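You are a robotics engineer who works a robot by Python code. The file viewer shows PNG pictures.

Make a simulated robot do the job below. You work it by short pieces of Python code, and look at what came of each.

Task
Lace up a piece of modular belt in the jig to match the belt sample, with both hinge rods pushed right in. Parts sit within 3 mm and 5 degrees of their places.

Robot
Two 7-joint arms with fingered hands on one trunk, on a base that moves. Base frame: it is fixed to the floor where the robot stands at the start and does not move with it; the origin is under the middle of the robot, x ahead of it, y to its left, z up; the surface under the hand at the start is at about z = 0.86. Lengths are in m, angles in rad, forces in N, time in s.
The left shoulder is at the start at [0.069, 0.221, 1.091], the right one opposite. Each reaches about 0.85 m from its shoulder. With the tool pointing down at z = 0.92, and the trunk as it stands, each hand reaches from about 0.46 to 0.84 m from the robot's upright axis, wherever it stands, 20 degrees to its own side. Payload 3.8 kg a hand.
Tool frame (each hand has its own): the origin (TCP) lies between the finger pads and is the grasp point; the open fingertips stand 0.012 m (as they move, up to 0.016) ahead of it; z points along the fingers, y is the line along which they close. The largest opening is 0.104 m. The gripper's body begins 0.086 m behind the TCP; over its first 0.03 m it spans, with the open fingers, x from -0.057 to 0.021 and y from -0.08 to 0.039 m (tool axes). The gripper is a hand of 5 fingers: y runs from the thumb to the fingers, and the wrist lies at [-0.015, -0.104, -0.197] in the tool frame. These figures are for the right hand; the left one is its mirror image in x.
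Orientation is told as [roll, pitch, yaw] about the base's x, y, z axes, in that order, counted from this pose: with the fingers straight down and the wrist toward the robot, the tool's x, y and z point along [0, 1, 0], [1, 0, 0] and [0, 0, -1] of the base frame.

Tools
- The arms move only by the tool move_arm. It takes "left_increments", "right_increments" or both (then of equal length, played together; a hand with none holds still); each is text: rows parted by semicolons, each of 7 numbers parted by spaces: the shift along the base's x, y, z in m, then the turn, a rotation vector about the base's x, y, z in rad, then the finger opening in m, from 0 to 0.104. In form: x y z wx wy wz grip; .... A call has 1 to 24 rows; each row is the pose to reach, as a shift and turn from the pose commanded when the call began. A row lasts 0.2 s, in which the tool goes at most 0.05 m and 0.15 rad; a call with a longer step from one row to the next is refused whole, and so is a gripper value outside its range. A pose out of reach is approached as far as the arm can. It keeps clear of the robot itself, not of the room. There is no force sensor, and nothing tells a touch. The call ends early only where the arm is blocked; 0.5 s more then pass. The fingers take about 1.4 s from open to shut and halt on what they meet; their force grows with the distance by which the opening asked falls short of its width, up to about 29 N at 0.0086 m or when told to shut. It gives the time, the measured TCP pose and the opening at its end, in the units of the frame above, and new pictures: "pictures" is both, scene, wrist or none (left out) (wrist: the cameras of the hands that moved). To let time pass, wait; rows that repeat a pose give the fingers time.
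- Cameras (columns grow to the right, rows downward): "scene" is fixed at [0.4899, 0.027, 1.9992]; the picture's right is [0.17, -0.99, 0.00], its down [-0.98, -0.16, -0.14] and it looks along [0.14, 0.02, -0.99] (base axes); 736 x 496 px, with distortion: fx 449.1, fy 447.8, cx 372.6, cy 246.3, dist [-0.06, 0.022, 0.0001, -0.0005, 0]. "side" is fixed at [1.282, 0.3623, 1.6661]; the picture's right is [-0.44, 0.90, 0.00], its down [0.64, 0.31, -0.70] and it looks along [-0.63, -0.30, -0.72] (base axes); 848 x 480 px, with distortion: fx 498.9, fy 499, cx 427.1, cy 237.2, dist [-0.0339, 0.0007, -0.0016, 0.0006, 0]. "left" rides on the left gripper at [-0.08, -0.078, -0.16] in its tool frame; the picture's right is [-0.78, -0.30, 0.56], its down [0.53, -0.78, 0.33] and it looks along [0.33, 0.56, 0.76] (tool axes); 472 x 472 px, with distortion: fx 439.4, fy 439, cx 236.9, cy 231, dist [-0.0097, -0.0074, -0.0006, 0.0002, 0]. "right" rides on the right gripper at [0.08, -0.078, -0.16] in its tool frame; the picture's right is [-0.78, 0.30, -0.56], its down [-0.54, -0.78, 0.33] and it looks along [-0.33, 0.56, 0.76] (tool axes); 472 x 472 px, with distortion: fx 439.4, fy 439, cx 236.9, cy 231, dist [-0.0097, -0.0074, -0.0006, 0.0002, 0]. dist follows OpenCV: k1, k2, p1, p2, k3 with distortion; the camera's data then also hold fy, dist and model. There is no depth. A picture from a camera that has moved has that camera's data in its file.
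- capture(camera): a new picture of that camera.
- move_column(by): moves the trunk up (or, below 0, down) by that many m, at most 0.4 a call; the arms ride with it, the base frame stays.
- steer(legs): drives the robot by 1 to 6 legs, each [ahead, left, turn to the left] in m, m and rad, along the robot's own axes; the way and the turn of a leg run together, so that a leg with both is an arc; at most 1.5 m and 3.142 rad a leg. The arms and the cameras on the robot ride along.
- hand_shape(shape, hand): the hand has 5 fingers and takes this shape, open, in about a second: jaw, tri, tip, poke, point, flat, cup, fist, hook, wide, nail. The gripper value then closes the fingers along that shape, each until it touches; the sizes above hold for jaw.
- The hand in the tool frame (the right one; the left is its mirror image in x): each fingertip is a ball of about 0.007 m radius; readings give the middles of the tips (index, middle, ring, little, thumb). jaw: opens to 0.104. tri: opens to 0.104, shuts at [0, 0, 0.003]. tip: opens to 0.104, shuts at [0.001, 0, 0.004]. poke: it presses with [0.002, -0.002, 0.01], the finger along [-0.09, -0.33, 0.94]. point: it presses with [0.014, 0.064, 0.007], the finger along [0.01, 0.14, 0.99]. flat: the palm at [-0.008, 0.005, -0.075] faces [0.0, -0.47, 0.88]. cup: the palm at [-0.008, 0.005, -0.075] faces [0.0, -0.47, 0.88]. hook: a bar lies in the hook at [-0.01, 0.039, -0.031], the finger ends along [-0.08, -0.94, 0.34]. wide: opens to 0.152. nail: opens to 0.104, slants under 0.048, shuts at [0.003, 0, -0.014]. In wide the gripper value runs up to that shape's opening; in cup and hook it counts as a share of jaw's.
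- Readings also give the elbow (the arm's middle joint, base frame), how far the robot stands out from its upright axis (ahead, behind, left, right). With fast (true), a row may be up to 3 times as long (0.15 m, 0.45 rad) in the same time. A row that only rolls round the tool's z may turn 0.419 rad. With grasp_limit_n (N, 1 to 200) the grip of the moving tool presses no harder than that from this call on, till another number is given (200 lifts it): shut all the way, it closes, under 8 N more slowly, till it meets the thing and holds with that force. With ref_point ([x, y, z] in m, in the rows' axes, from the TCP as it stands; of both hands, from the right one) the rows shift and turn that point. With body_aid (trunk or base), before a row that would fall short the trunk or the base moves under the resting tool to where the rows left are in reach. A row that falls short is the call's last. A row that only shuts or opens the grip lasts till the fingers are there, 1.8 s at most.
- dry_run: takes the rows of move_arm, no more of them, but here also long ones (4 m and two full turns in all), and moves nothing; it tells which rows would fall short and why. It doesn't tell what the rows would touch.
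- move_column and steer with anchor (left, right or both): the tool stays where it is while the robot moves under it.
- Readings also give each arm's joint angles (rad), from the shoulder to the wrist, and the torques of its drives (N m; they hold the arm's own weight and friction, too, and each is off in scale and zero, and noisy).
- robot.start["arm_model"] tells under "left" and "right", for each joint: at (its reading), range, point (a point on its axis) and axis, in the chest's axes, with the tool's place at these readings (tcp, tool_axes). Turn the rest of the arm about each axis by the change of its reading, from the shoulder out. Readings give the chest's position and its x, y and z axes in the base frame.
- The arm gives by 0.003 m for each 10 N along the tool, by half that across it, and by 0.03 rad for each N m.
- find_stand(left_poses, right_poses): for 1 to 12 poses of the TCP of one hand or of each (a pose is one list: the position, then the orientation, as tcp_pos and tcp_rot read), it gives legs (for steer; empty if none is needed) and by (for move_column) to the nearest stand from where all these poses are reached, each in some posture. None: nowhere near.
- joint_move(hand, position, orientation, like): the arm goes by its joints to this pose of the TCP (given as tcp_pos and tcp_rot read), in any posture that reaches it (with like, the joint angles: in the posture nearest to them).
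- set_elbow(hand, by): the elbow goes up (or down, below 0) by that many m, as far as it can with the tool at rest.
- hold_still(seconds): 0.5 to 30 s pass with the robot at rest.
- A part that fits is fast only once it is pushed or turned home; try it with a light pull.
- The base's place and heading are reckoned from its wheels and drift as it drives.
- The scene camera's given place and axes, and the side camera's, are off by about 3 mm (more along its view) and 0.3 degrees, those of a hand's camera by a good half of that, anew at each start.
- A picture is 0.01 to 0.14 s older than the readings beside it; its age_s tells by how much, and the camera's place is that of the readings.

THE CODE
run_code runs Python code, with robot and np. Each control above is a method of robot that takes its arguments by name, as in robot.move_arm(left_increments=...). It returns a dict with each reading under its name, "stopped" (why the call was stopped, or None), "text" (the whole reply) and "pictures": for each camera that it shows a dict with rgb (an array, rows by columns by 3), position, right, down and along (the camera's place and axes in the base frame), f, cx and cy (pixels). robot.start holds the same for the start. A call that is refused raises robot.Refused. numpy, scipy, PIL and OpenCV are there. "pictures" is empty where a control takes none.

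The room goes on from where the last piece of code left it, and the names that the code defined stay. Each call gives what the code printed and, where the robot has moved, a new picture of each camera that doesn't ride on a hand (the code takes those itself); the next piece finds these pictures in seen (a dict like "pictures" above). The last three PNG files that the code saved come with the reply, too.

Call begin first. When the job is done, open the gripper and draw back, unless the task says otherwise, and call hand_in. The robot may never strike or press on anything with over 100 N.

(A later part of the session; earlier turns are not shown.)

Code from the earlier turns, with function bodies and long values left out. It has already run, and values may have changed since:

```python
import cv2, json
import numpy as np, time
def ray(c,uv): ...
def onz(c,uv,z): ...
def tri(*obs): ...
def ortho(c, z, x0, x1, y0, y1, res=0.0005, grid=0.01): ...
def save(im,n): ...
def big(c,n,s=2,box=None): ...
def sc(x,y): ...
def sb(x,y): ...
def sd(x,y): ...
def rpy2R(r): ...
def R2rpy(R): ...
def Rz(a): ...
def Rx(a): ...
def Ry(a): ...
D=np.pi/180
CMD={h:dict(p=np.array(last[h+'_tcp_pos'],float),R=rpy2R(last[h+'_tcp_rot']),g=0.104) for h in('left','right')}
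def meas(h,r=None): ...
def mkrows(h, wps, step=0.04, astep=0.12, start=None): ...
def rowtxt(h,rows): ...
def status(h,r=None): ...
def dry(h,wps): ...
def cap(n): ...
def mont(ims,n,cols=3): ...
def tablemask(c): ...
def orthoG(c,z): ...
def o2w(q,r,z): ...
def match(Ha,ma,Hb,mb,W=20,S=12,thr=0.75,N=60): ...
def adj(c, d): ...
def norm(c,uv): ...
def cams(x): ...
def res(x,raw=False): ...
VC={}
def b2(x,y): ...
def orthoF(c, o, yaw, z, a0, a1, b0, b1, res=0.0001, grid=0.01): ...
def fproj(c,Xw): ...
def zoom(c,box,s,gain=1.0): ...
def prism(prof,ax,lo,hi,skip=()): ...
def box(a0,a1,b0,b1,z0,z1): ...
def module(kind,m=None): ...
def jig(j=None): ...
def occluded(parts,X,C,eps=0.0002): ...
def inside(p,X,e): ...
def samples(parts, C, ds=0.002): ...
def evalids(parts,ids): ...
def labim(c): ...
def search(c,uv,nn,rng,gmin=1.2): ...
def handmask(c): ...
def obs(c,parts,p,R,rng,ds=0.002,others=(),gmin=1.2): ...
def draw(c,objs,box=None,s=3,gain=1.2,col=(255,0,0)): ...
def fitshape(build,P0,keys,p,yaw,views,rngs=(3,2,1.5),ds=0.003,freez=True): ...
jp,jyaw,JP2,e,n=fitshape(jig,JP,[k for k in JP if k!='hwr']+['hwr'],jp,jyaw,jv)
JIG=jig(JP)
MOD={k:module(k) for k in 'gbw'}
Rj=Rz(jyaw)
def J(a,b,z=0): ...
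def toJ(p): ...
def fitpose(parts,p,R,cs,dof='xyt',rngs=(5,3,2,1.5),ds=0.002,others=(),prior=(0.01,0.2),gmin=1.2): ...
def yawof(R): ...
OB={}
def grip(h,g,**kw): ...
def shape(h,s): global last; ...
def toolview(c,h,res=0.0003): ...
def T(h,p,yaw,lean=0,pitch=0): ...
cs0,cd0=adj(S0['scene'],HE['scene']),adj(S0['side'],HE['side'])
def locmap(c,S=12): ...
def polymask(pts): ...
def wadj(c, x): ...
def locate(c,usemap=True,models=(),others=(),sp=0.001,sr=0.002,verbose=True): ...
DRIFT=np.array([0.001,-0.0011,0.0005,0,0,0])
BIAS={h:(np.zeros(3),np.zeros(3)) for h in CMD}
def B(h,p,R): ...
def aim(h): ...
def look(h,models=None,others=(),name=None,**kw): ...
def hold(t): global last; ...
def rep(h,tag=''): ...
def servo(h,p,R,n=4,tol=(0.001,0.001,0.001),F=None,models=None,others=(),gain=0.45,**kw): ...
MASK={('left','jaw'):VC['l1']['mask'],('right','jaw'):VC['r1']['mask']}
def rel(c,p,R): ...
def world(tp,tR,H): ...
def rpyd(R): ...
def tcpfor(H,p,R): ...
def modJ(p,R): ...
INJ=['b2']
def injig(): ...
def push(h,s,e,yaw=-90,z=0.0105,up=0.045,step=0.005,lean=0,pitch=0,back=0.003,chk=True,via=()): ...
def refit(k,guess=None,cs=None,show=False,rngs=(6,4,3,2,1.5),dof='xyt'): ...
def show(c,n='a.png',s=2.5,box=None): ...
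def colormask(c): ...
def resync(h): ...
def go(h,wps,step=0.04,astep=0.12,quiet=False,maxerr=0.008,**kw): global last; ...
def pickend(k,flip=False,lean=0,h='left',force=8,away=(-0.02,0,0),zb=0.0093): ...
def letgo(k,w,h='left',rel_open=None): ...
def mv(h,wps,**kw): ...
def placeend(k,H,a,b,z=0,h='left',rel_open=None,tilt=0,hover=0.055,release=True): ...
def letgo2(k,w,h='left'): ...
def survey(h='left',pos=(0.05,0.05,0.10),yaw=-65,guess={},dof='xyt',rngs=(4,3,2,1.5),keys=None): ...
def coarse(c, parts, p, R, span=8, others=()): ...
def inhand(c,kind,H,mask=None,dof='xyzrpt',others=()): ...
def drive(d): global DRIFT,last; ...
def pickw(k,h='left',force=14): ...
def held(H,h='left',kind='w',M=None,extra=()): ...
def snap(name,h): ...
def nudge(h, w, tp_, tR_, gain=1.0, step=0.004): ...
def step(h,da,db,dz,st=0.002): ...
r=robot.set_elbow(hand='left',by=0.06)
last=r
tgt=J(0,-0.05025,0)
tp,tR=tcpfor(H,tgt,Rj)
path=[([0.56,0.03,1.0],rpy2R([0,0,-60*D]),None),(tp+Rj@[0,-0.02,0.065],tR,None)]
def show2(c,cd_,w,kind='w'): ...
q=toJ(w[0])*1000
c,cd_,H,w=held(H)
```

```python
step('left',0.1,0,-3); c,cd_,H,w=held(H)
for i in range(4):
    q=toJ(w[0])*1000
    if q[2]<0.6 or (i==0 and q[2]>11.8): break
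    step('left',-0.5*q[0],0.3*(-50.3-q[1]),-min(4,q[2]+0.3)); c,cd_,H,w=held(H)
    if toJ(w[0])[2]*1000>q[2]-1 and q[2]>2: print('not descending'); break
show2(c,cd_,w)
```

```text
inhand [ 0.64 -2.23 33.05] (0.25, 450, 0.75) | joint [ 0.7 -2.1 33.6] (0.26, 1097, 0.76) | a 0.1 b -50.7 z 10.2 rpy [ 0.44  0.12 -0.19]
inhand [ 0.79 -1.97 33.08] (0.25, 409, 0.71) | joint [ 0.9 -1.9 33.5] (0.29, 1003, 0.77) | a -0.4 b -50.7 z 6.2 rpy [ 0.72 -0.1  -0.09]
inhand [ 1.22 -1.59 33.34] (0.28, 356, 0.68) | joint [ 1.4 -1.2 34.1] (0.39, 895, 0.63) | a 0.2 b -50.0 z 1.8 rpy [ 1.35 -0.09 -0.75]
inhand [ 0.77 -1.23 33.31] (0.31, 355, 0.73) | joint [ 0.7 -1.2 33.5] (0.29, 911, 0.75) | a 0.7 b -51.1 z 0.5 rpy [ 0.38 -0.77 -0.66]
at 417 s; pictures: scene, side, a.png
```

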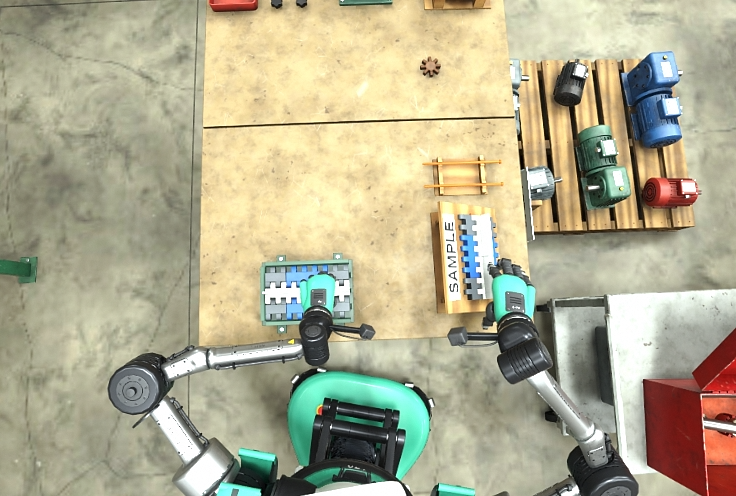

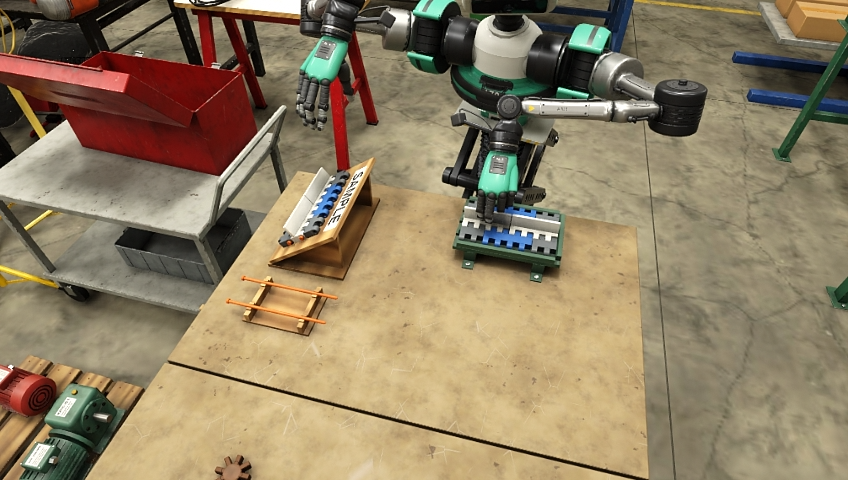

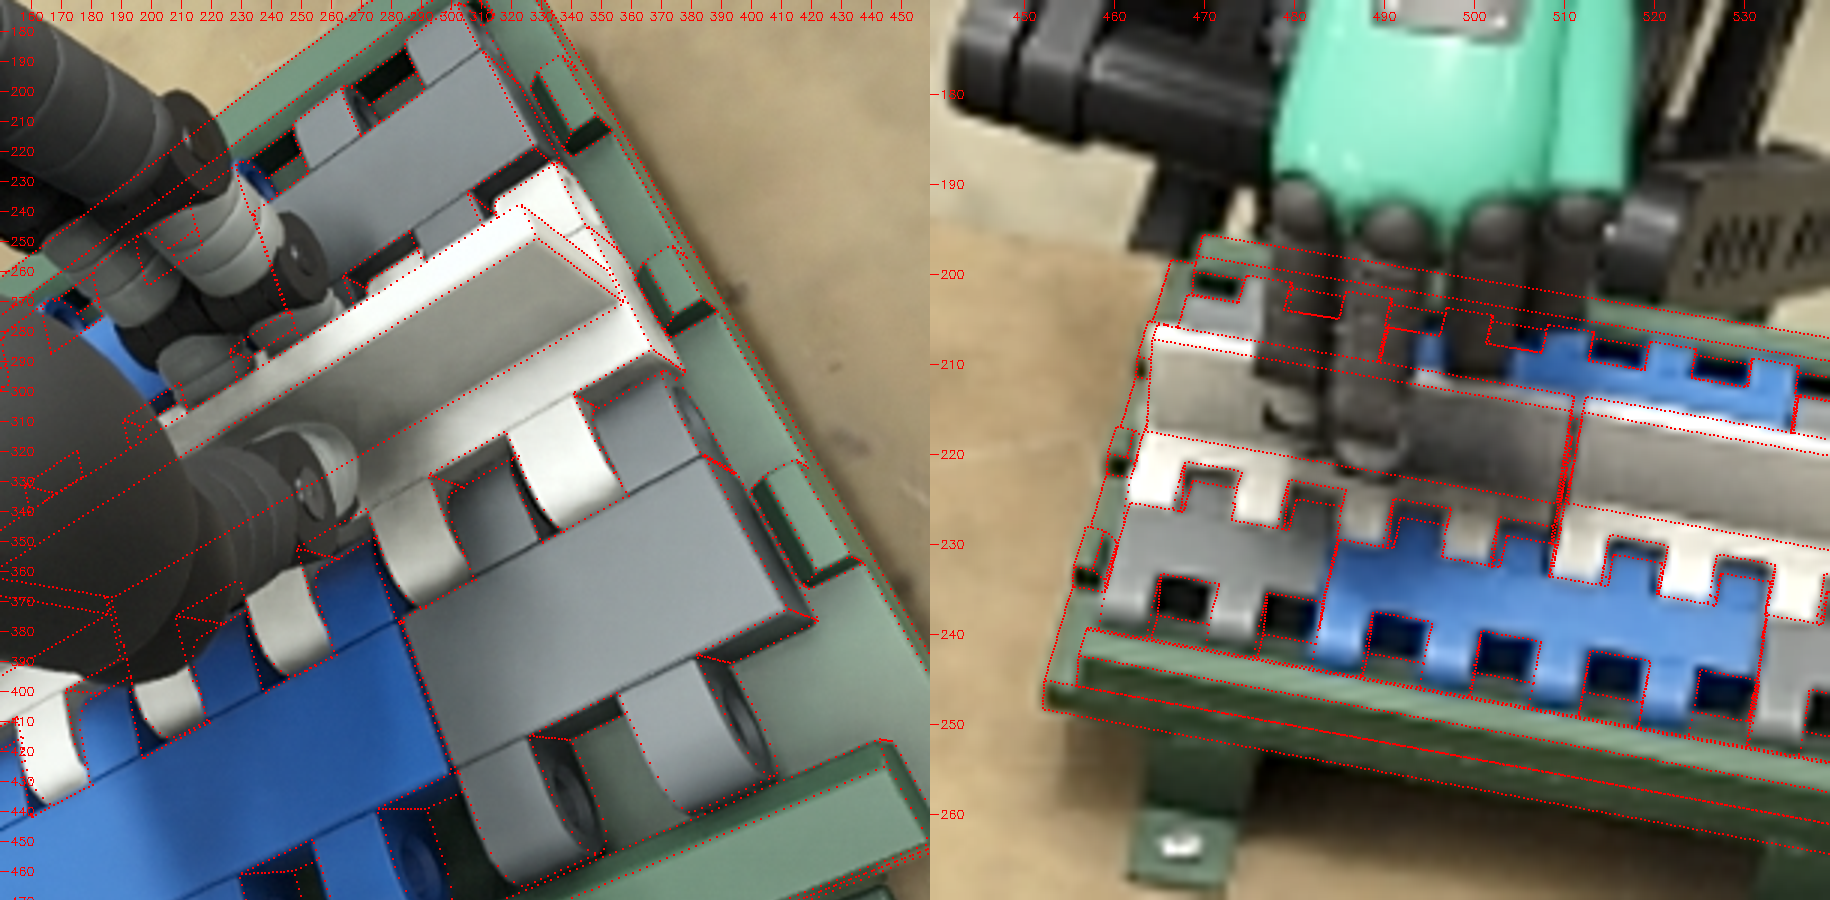

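```python
step('left',-0.5,0.2,-0.3)
go('left',[(None,None,0.010),(None,None,0.022)],quiet=True)
step('left',0,0,30,0.008); step('left',0,0,35,0.02)
OB['w1']=(J(0.0003,-0.0508,0),Rj); INJ.append('w1')
mv('left',[(J(0.02,0.06,0.11),Rj@rpy2R([0,0,-20*D]),None)],quiet=True); c1=look('left',others=injig()); c1['mask']=MASK['left','tri']
mv('left',[(J(0.035,0.04,0.11),Rj@rpy2R([0,0,-80*D]),None)],quiet=True); c2=look('left',others=injig()); c2['mask']=MASK['left','tri']
cd_=snap('d','side')
for k in INJ: refit(k,None,[c1,c2,cd_],rngs=(3,2,1.5))
show(c1); show(c2,'b.png')
```

```text
b2 a 38.6 b -0.0 z 0.0 rpy [0.   0.   0.35] (0.19, 1059, 0.8)
g1 a 38.7 b 76.7 z 0.0 rpy [0.   0.   0.19] (0.21, 631, 0.81)
g2 a -38.7 b 76.3 z 0.0 rpy [0.   0.   0.01] (0.28, 337, 0.74)
g4 a 38.4 b -76.1 z 0.0 rpy [0. 0. 1.] (0.21, 527, 0.77)
b1 a -38.6 b 0.0 z 0.0 rpy [ 0.    0.   -0.07] (0.26, 680, 0.77)
g3 a -38.3 b -76.2 z 0.0 rpy [0.   0.   0.35] (0.23, 329, 0.74)
w2 a -0.1 b 51.3 z 0.0 rpy [ 0.    0.   -0.59] (0.25, 1648, 0.8)
w1 a 0.0 b -51.6 z 0.0 rpy [ 0.    0.   -0.12] (0.27, 1342, 0.79)
at 424 s; pictures: scene, side, a.png, b.png
```

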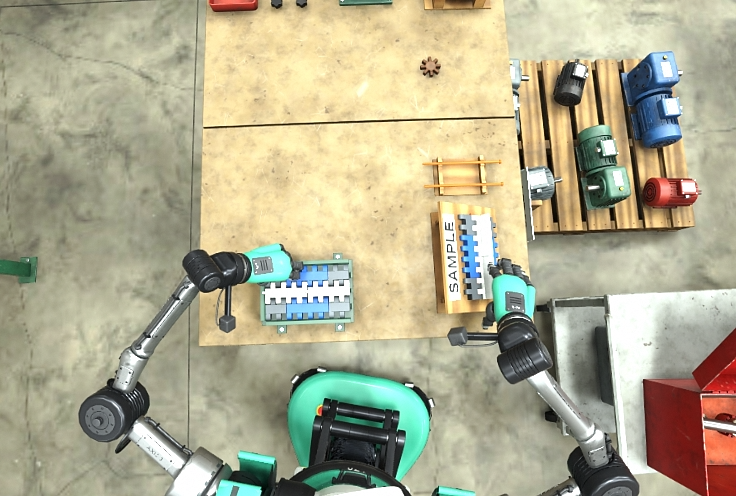

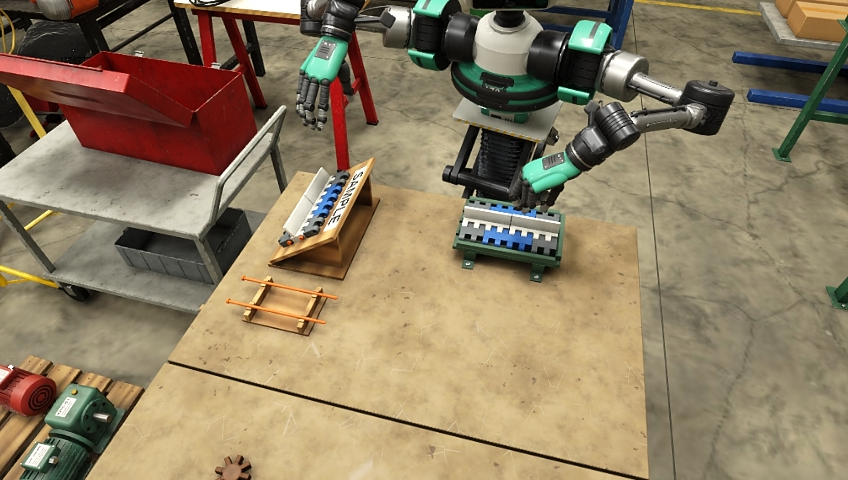

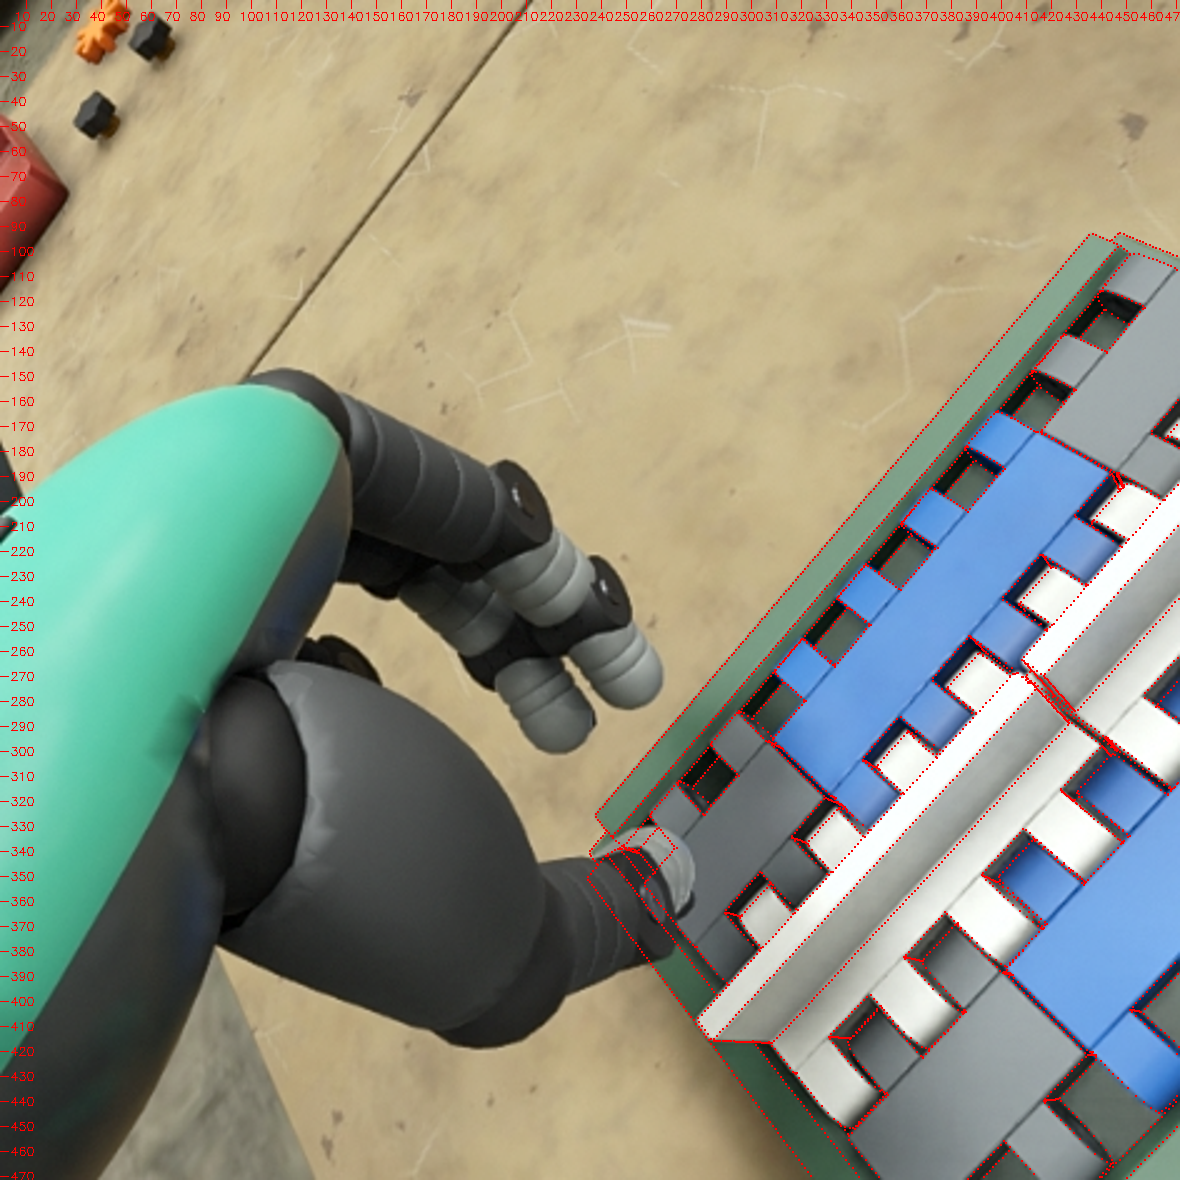

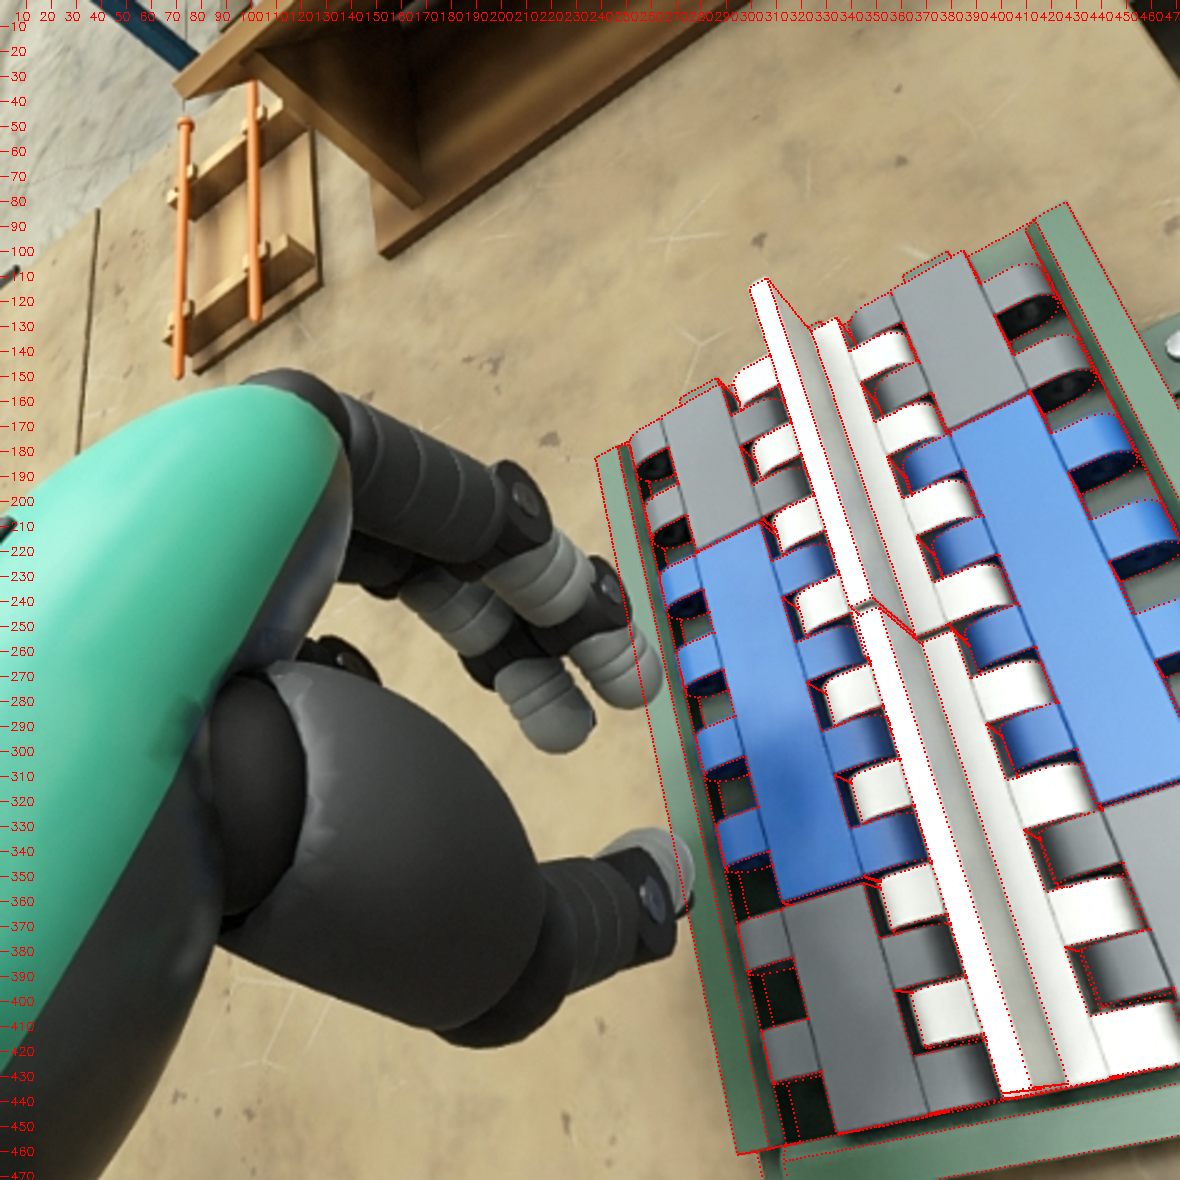

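```python
mv('left',[([0.50,0.40,1.05],rpy2R([0,0,-50*D]),None)],quiet=True)
drive(0.12)
print(last['text'])
BIAS['right']=(CMD['right']['p']-meas('right')[0]-DRIFT[:3],np.zeros(3)); print(BIAS['right'])
for pt in(10,5,0,-10):
    print('near',pt,T('right',[0.84,-0.126,0.891],11.8,0,pt)); print('far',pt,T('right',[0.898,-0.114,0.891],11.8,0,pt))
```

```text
None [0.0156 0.0027 0.    ] [ 0.1268 -0.0025 -0.003 ]
left [ 0.1189 -0.0027 -0.0001]
right [ 0.1163 -0.0015  0.    ]
time: 427.8
left_tcp_pos: [0.6187, 0.3986, 1.0483]
left_tcp_rot: [0.005, -0.002, -0.873]
left_opening: 0.0236
left_shape: tri
left_fingertips: [[-0.0085, 0.0185, 0.0038], [0.0078, 0.0175, 0.0039], [0.0245, -0.0078, -0.0559], [0.0359, -0.0084, -0.0616], [0.0001, -0.018, 0.002]]
left_joint angles: [1.99, 1.449, -1.379, 1.592, 2.016, -1.464, -0.651]
left_joint torques: [9.42, -3.58, 7.04, -0.31, 0.39, 0.53, 0.23]
left_elbow: [0.262, 0.5086, 1.1138]
right_tcp_pos: [0.6762, -0.2017, 1.1179]
right_tcp_rot: [0.0, -0.002, -0.01]
right_opening: 0.1036
right_shape: jaw
right_fingertips: [[0.0062, 0.058, 0.0028], [-0.0111, 0.0589, 0.0045], [-0.0273, 0.0594, 0.0004], [-0.0428, 0.0572, -0.019], [-0.0001, -0.0596, 0.0008]]
right_joint angles: [2.08, 0.927, -1.3, 1.787, -1.772, 1.611, -2.309]
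right_joint torques: [12.89, -0.38, 6.02, -2.04, -0.86, -0.42, -0.14]
right_elbow: [0.3774, -0.4374, 1.1624]
trunk travel left (down, up): [-0.179, 0.277]
robot x, y, heading: [0.1268, -0.0025, -0.003]
stands out: [0.626, 0.346, 0.562, 0.51]
chest position: [0.1567, 0.0007, 1.1035]
chest axes: [[0.9795, -0.0046, -0.2013], [0.0047, 1.0, 0.0], [0.2013, -0.0009, 0.9795]]
(array([ 0.0007, -0.0011,  0.0019]), array([0., 0., 0.]))
near 10 every row is in reach
far 10 right  (row 1: joint 7 at its end (1 is at the shoulder); short by 0.029 m and 0.035 rad; the last pose is in reach with the trunk moved by -0.1 m)
near 5 every row is in reach
far 5 right  (row 1: joint 7 at its end (1 is at the shoulder); short by 0.008 m and 0.0 rad; another posture of the arm reaches the last pose)
near 0 every row is in reach
far 0 every row is in reach
near -10 every row is in reach
far -10 every row is in reach
at 428 s; pictures: scene, side
```

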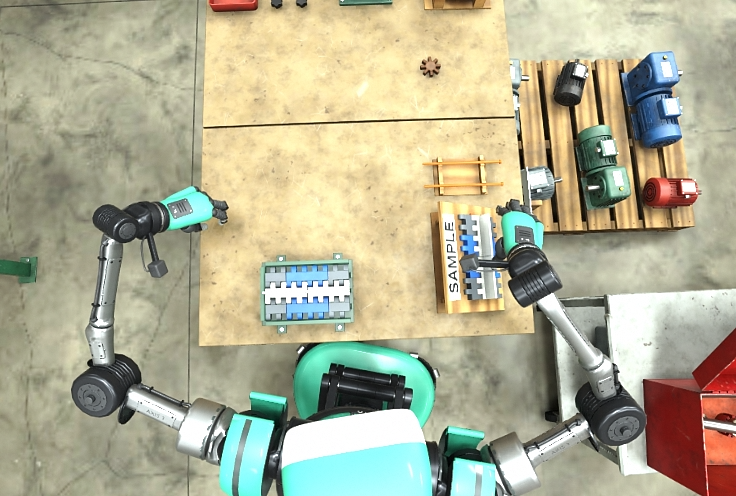

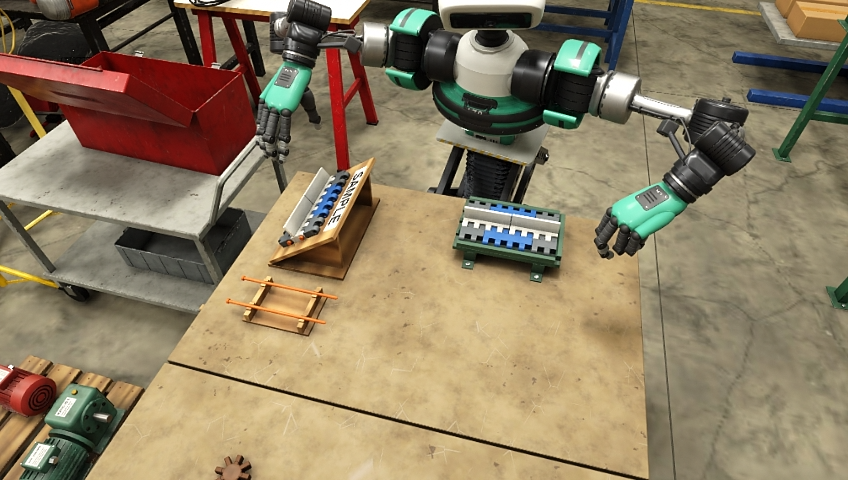

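```python
resync('right'); resync('left')
shape('right','tri'); grip('right',0.005)
mv('right',[([0.66,-0.33,1.10],rpy2R([0,0,10*D]),None)]); c=snap('samp','right'); big(c,'a.png')
cs=[]; RV=[]
for p,r in(([0.80,-0.19,1.05],[0,0,10]),([0.84,-0.20,1.03],[0,0,10]),([0.84,-0.12,1.03],[0,0,-15]),([0.78,0.05,1.04],[0,0,5])):
    t=dry('right',[(p,rpy2R(np.array(r)*D),None)])
    if not t.startswith('every'): print(t); continue
    mv('right',[(p,rpy2R(np.array(r)*D),None)],quiet=True); c=look('right',models=[],sp=0.004,sr=0.006); cs.append(c['corr']); RV.append(c); print(c['corr']*1000,np.round((c['tp']-p)*1000,1),last['right_elbow'],last['right_joint angles'])
mont([cv2.resize(c['rgb'],None,fx=1.7,fy=1.7) for c in RV],'b.png',2)
m=colormask(RV[-1]); save(m.astype(np.uint8)*255,'c.png')
```

```text
right p [ 0.662  -0.3295  1.1002] rpy° [ 0.1 -0.1 10.2] err mm [1.7 0.6 0.4] ° [ 0.13 -0.09  0.2 ] open 0.0058 q [1.977, 1.25, -1.22, 1.763, -1.618, 1.48, -2.801] t 432.4
[ 2.0149  0.4875 -1.2652 -0.0298 -1.0065  3.2909] [ 1.5 -1.9 -0.1] [0.433, -0.3835, 1.1419] [1.916, 0.684, -1.344, 1.307, -1.82, 1.326, -2.695]
[ 1.3614  0.9752 -0.0851 -0.0218 -2.1242  1.0752] [ 2.6 -2.6 -0.5] [0.4466, -0.3551, 1.1325] [1.885, 0.581, -1.349, 1.077, -1.819, 1.253, -2.822]
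[-0.8064 -0.6065 -0.3398 -1.296  -1.8389  2.5745] [ 0.1 -0.3 -2.9] [0.4753, -0.292, 1.1489] [1.946, 0.342, -1.464, 1.042, -2.037, 1.417, -2.189]
[ 1.7516 -1.5162  0.5712  0.407   0.0346  1.5338] [ 1.  -1.4 -3.5] [0.4811, -0.2289, 1.1598] [1.962, 0.12, -1.435, 1.105, -1.974, 1.389, -2.238]
at 438 s; pictures: scene, side, a.png, b.png, c.png
```

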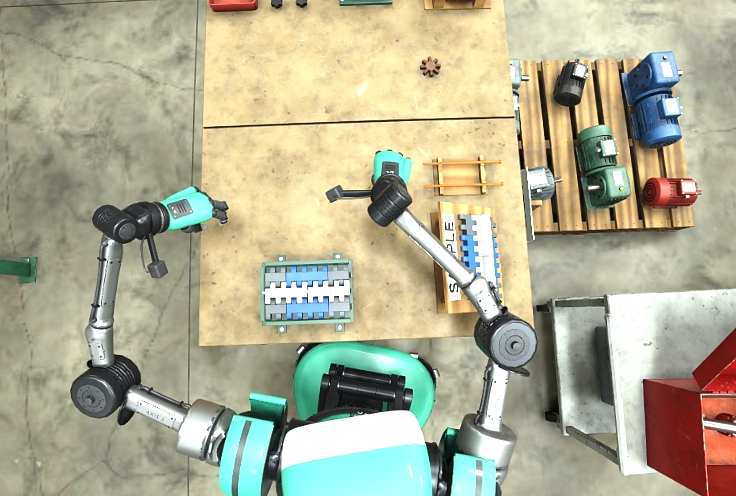

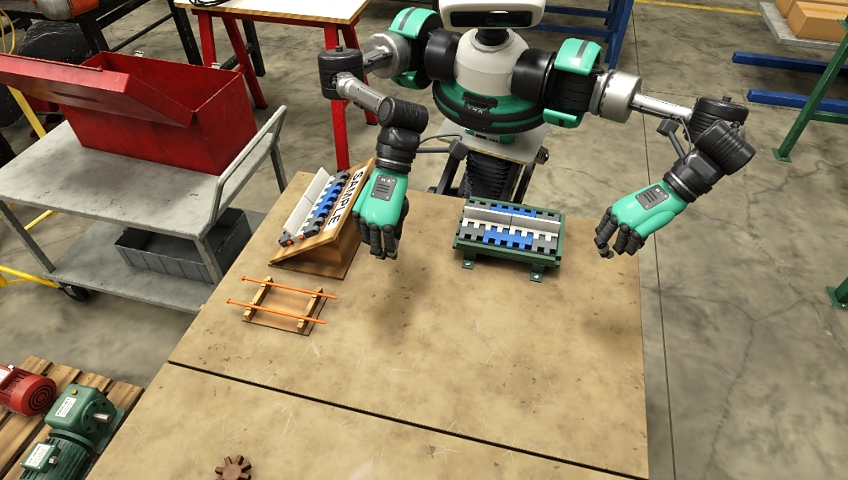

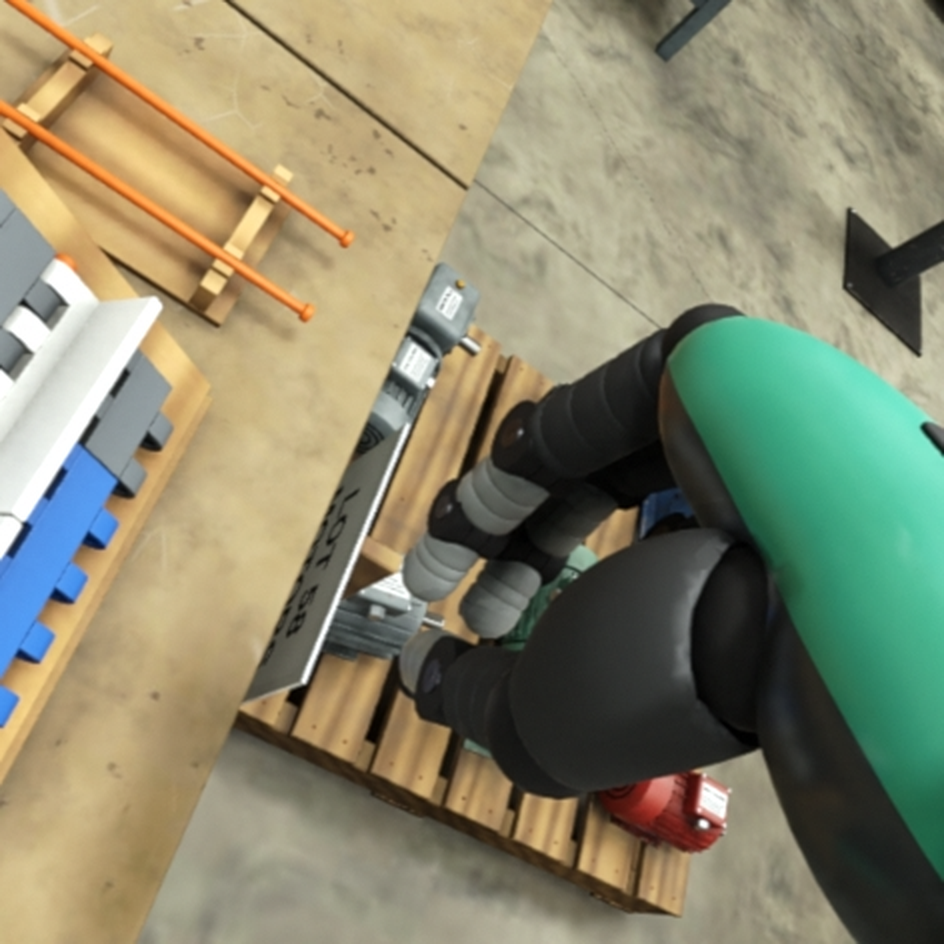

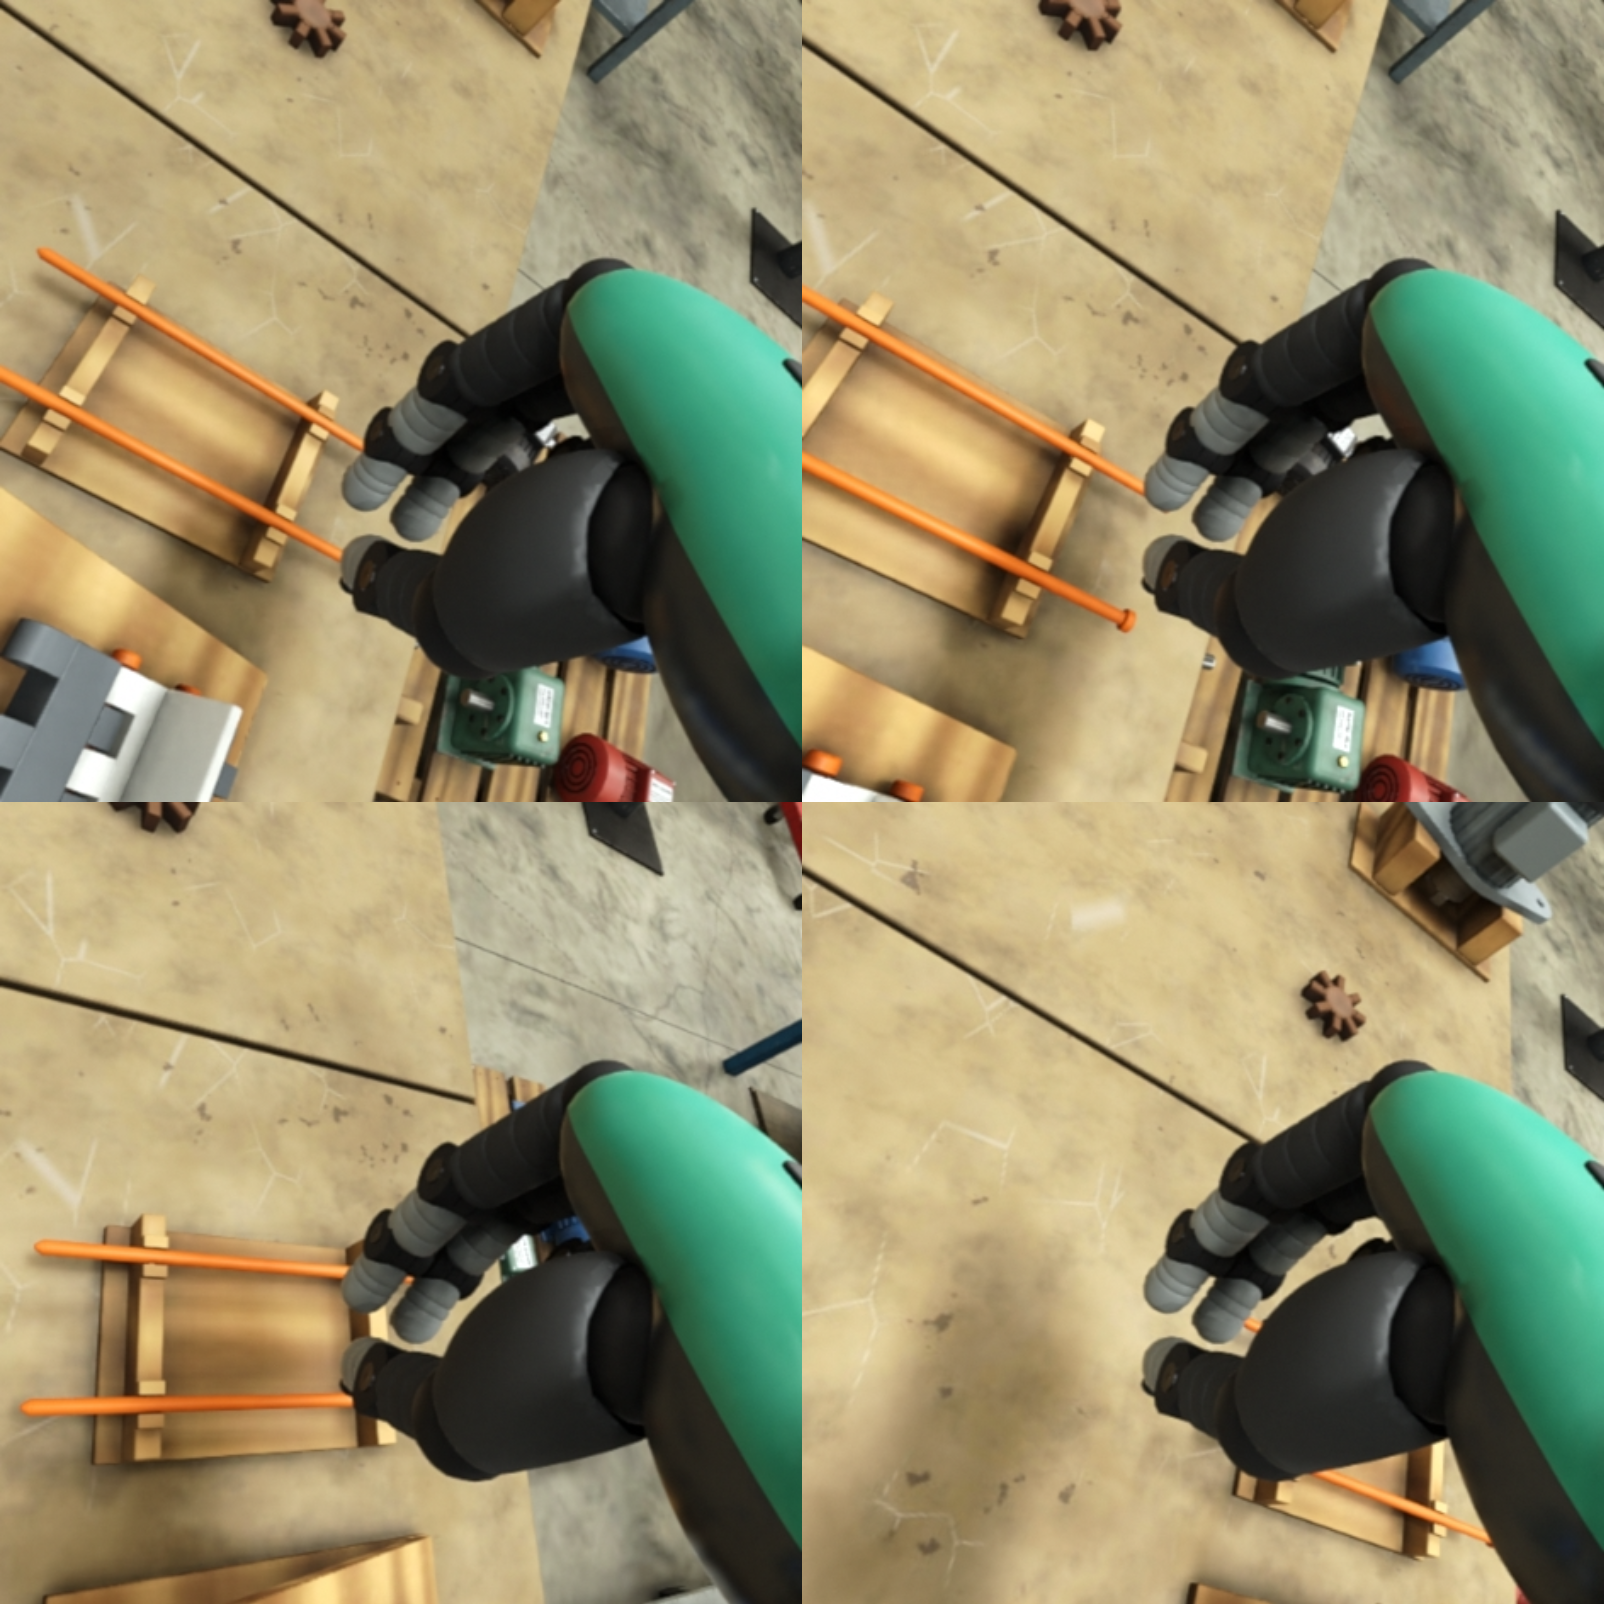

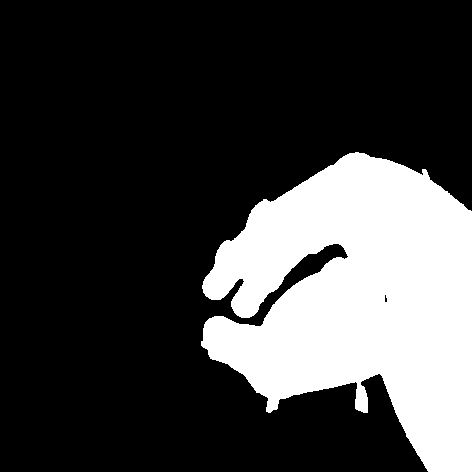

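```python
DRIFT[:3]+=np.array([0.001,-0.0002,-0.0002]); DRIFT[5]+=0.002
MASK['right','tri']=cv2.dilate(m.astype(np.uint8),np.ones((7,7),np.uint8))>0
def cyl(r,b0,b1,n=20): 
    t=np.arange(n)*2*np.pi/n; r=r/np.cos(np.pi/n)**0.67; return prism(np.c_[r*np.cos(t),r*np.sin(t)],'b',b0,b1)
RP=dict(r=0.0025,L=0.200,hr=0.0045,ht=0.004,tl=0.003,tr=0.0016)
def rod(q): return [cyl(q['r'],0,q['L']-q['tl']),cyl(q['tr'],q['L']-q['tl'],q['L']),cyl(q['hr'],-q['ht'],0)]
for i,c in enumerate(RV): c['mask']=MASK['right','tri']; VC['rv%d'%i]=c
VC['samp']=locate(VC['samp'],verbose=False,sp=0.003,sr=0.005); VC['samp']['mask']=MASK['right','tri']
vs=['rv0','rv1','rv2','samp','r7','r8','l4','side']
RODS={}
for k,(a,b) in(('far',(sc(1240,167),sb(92,805))),('near',(sc(1249,257),sb(167,690)))):
    p0=tri((cs0,a),(cd0,b))[0]+Rj@[0,0.002,0]
    p,R,e=fitpose(rod(RP),p0,Rj,[VC[v] for v in vs],dof='xyzt',rngs=(5,3,2))
    p,y,RP2,e,n=fitshape(rod,RP,list(RP),p,yawof(R),vs,rngs=(3,2,2,1.5),ds=0.0015)
    RODS[k]=(p,Rz(y)); print(k,p,toJ(p),y/D,e,n,{k:round(float(v)*1000,2) for k,v in RP2.items()})
o=[(rod(RP2),)+RODS[k] for k in RODS]
save(np.hstack([draw(RV[2],o,(0,240,70,370),s=8),draw(RV[1],o,(140,300,220,430),s=8),zoom(RV[2],(0,240,70,370),8)]),'a.png')
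```

```text
far [ 0.9246 -0.2379  0.8875] [ 0.32   -0.498  -0.0113] 11.844443894504954 0.1982971005327423 2146 {'r': 3.04, 'L': 199.62, 'hr': 4.29, 'ht': 5.76, 'tl': 2.51, 'tr': 0.08}
near [ 0.8664 -0.2524  0.8877] [ 0.26   -0.5003 -0.0111] 11.856829509373846 0.21039637182659035 1746 {'r': 3.01, 'L': 201.88, 'hr': 4.7, 'ht': 3.29, 'tl': 2.46, 'tr': 0.35}
at 438 s; pictures: a.png
```

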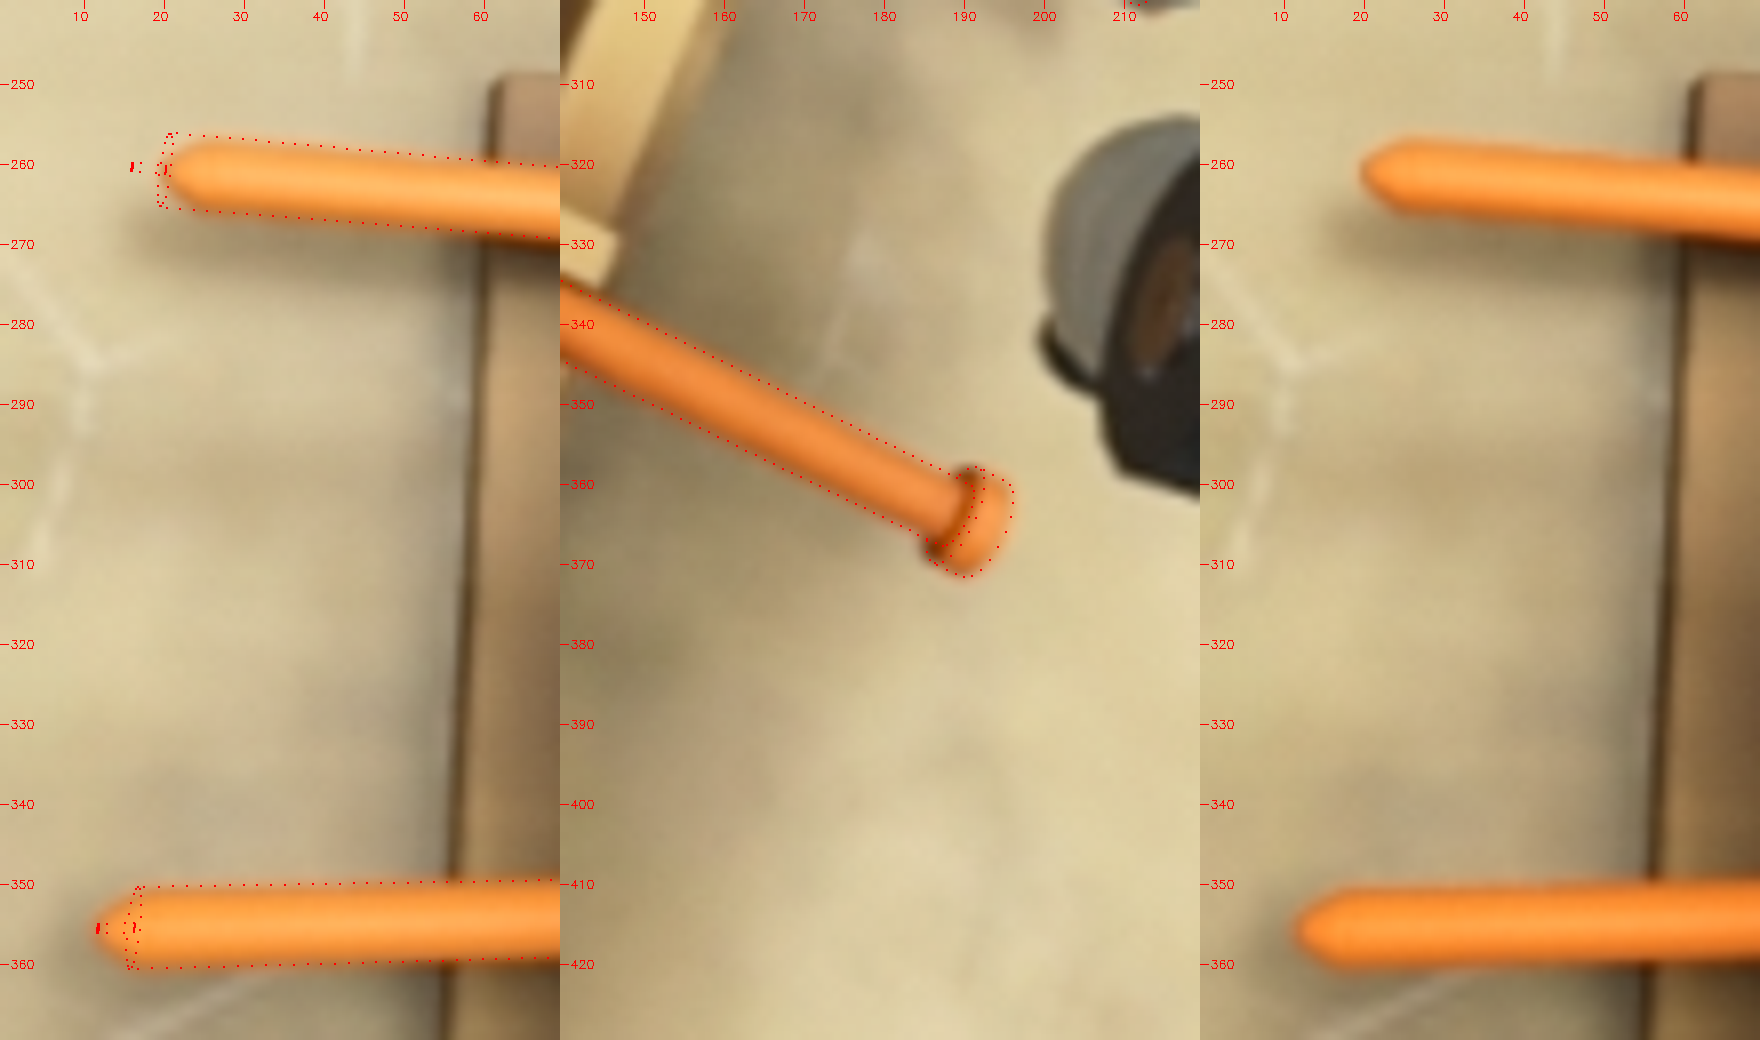

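```python
RP=dict(r=0.003,L=0.2018,hr=0.0047,ht=0.0035,tl=0.003,tr=0.0012); MOD['r']=rod(RP)
RODS['far']=(J(0.32,-0.5003,-0.0112),Rz(11.85*D))
grip('right',0.022)
def rodgrasp(k,pitch,s=0.080):
    p,R=RODS[k]; Rg=rpy2R([0,pitch*D,yawof(R)]); return p+R@[0,RP['L']-s,0]-Rg@np.array([0,-0.001,0.0028]),Rg
pg,Rg=rodgrasp('near',7)
print(dry('right',[(pg+[0,0,0.12],Rg,None),(pg,Rg,None)]).split('\n')[0])
mv('right',[([0.80,-0.06,1.04],Rg,None),(pg+[0,0,0.12],Rg,None)]); print(last['right_elbow'])
c=servo('right',pg+[0,0,0.04],Rg,n=3,step=0.02,tol=(0.001,0.002,0.0015),F=Rj,models=[],gain=0.8); print(last['right_elbow'],last['right_joint angles'])
cd_=snap('d','side'); save(np.hstack([zoom(cd_,(220,140,400,340),4.7,1.3)[:940],draw(c,[(MOD['r'],)+RODS[k] for k in RODS],s=2)[:940]]),'a.png')
```

```text
every row is in reach
right p [ 0.8408 -0.1325  1.0117] rpy° [ 0.1  7.  11.7] err mm [-2.1  0.5  1.6] ° [ 0.06  0.   -0.12] open 0.0225 q [1.892, 0.349, -1.37, 0.866, -1.796, 1.326, -2.834] t 440.5
[0.4763, -0.2968, 1.1395]
 servo right err mm [ 2.32 -0.35 -0.06] ° [ 0.07 -0.12 -0.03] corr [-0.3 -0.3 -1. ]
 servo right err mm [ 0.14 -0.46 -0.48] ° [ 0.06 -0.19 -0.07] corr [-0.1 -0.2 -1.3]
[0.4733, -0.31, 1.0996] [1.766, 0.405, -1.415, 0.969, -1.847, 1.201, -2.768]
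at 442 s; pictures: scene, side, a.png
```

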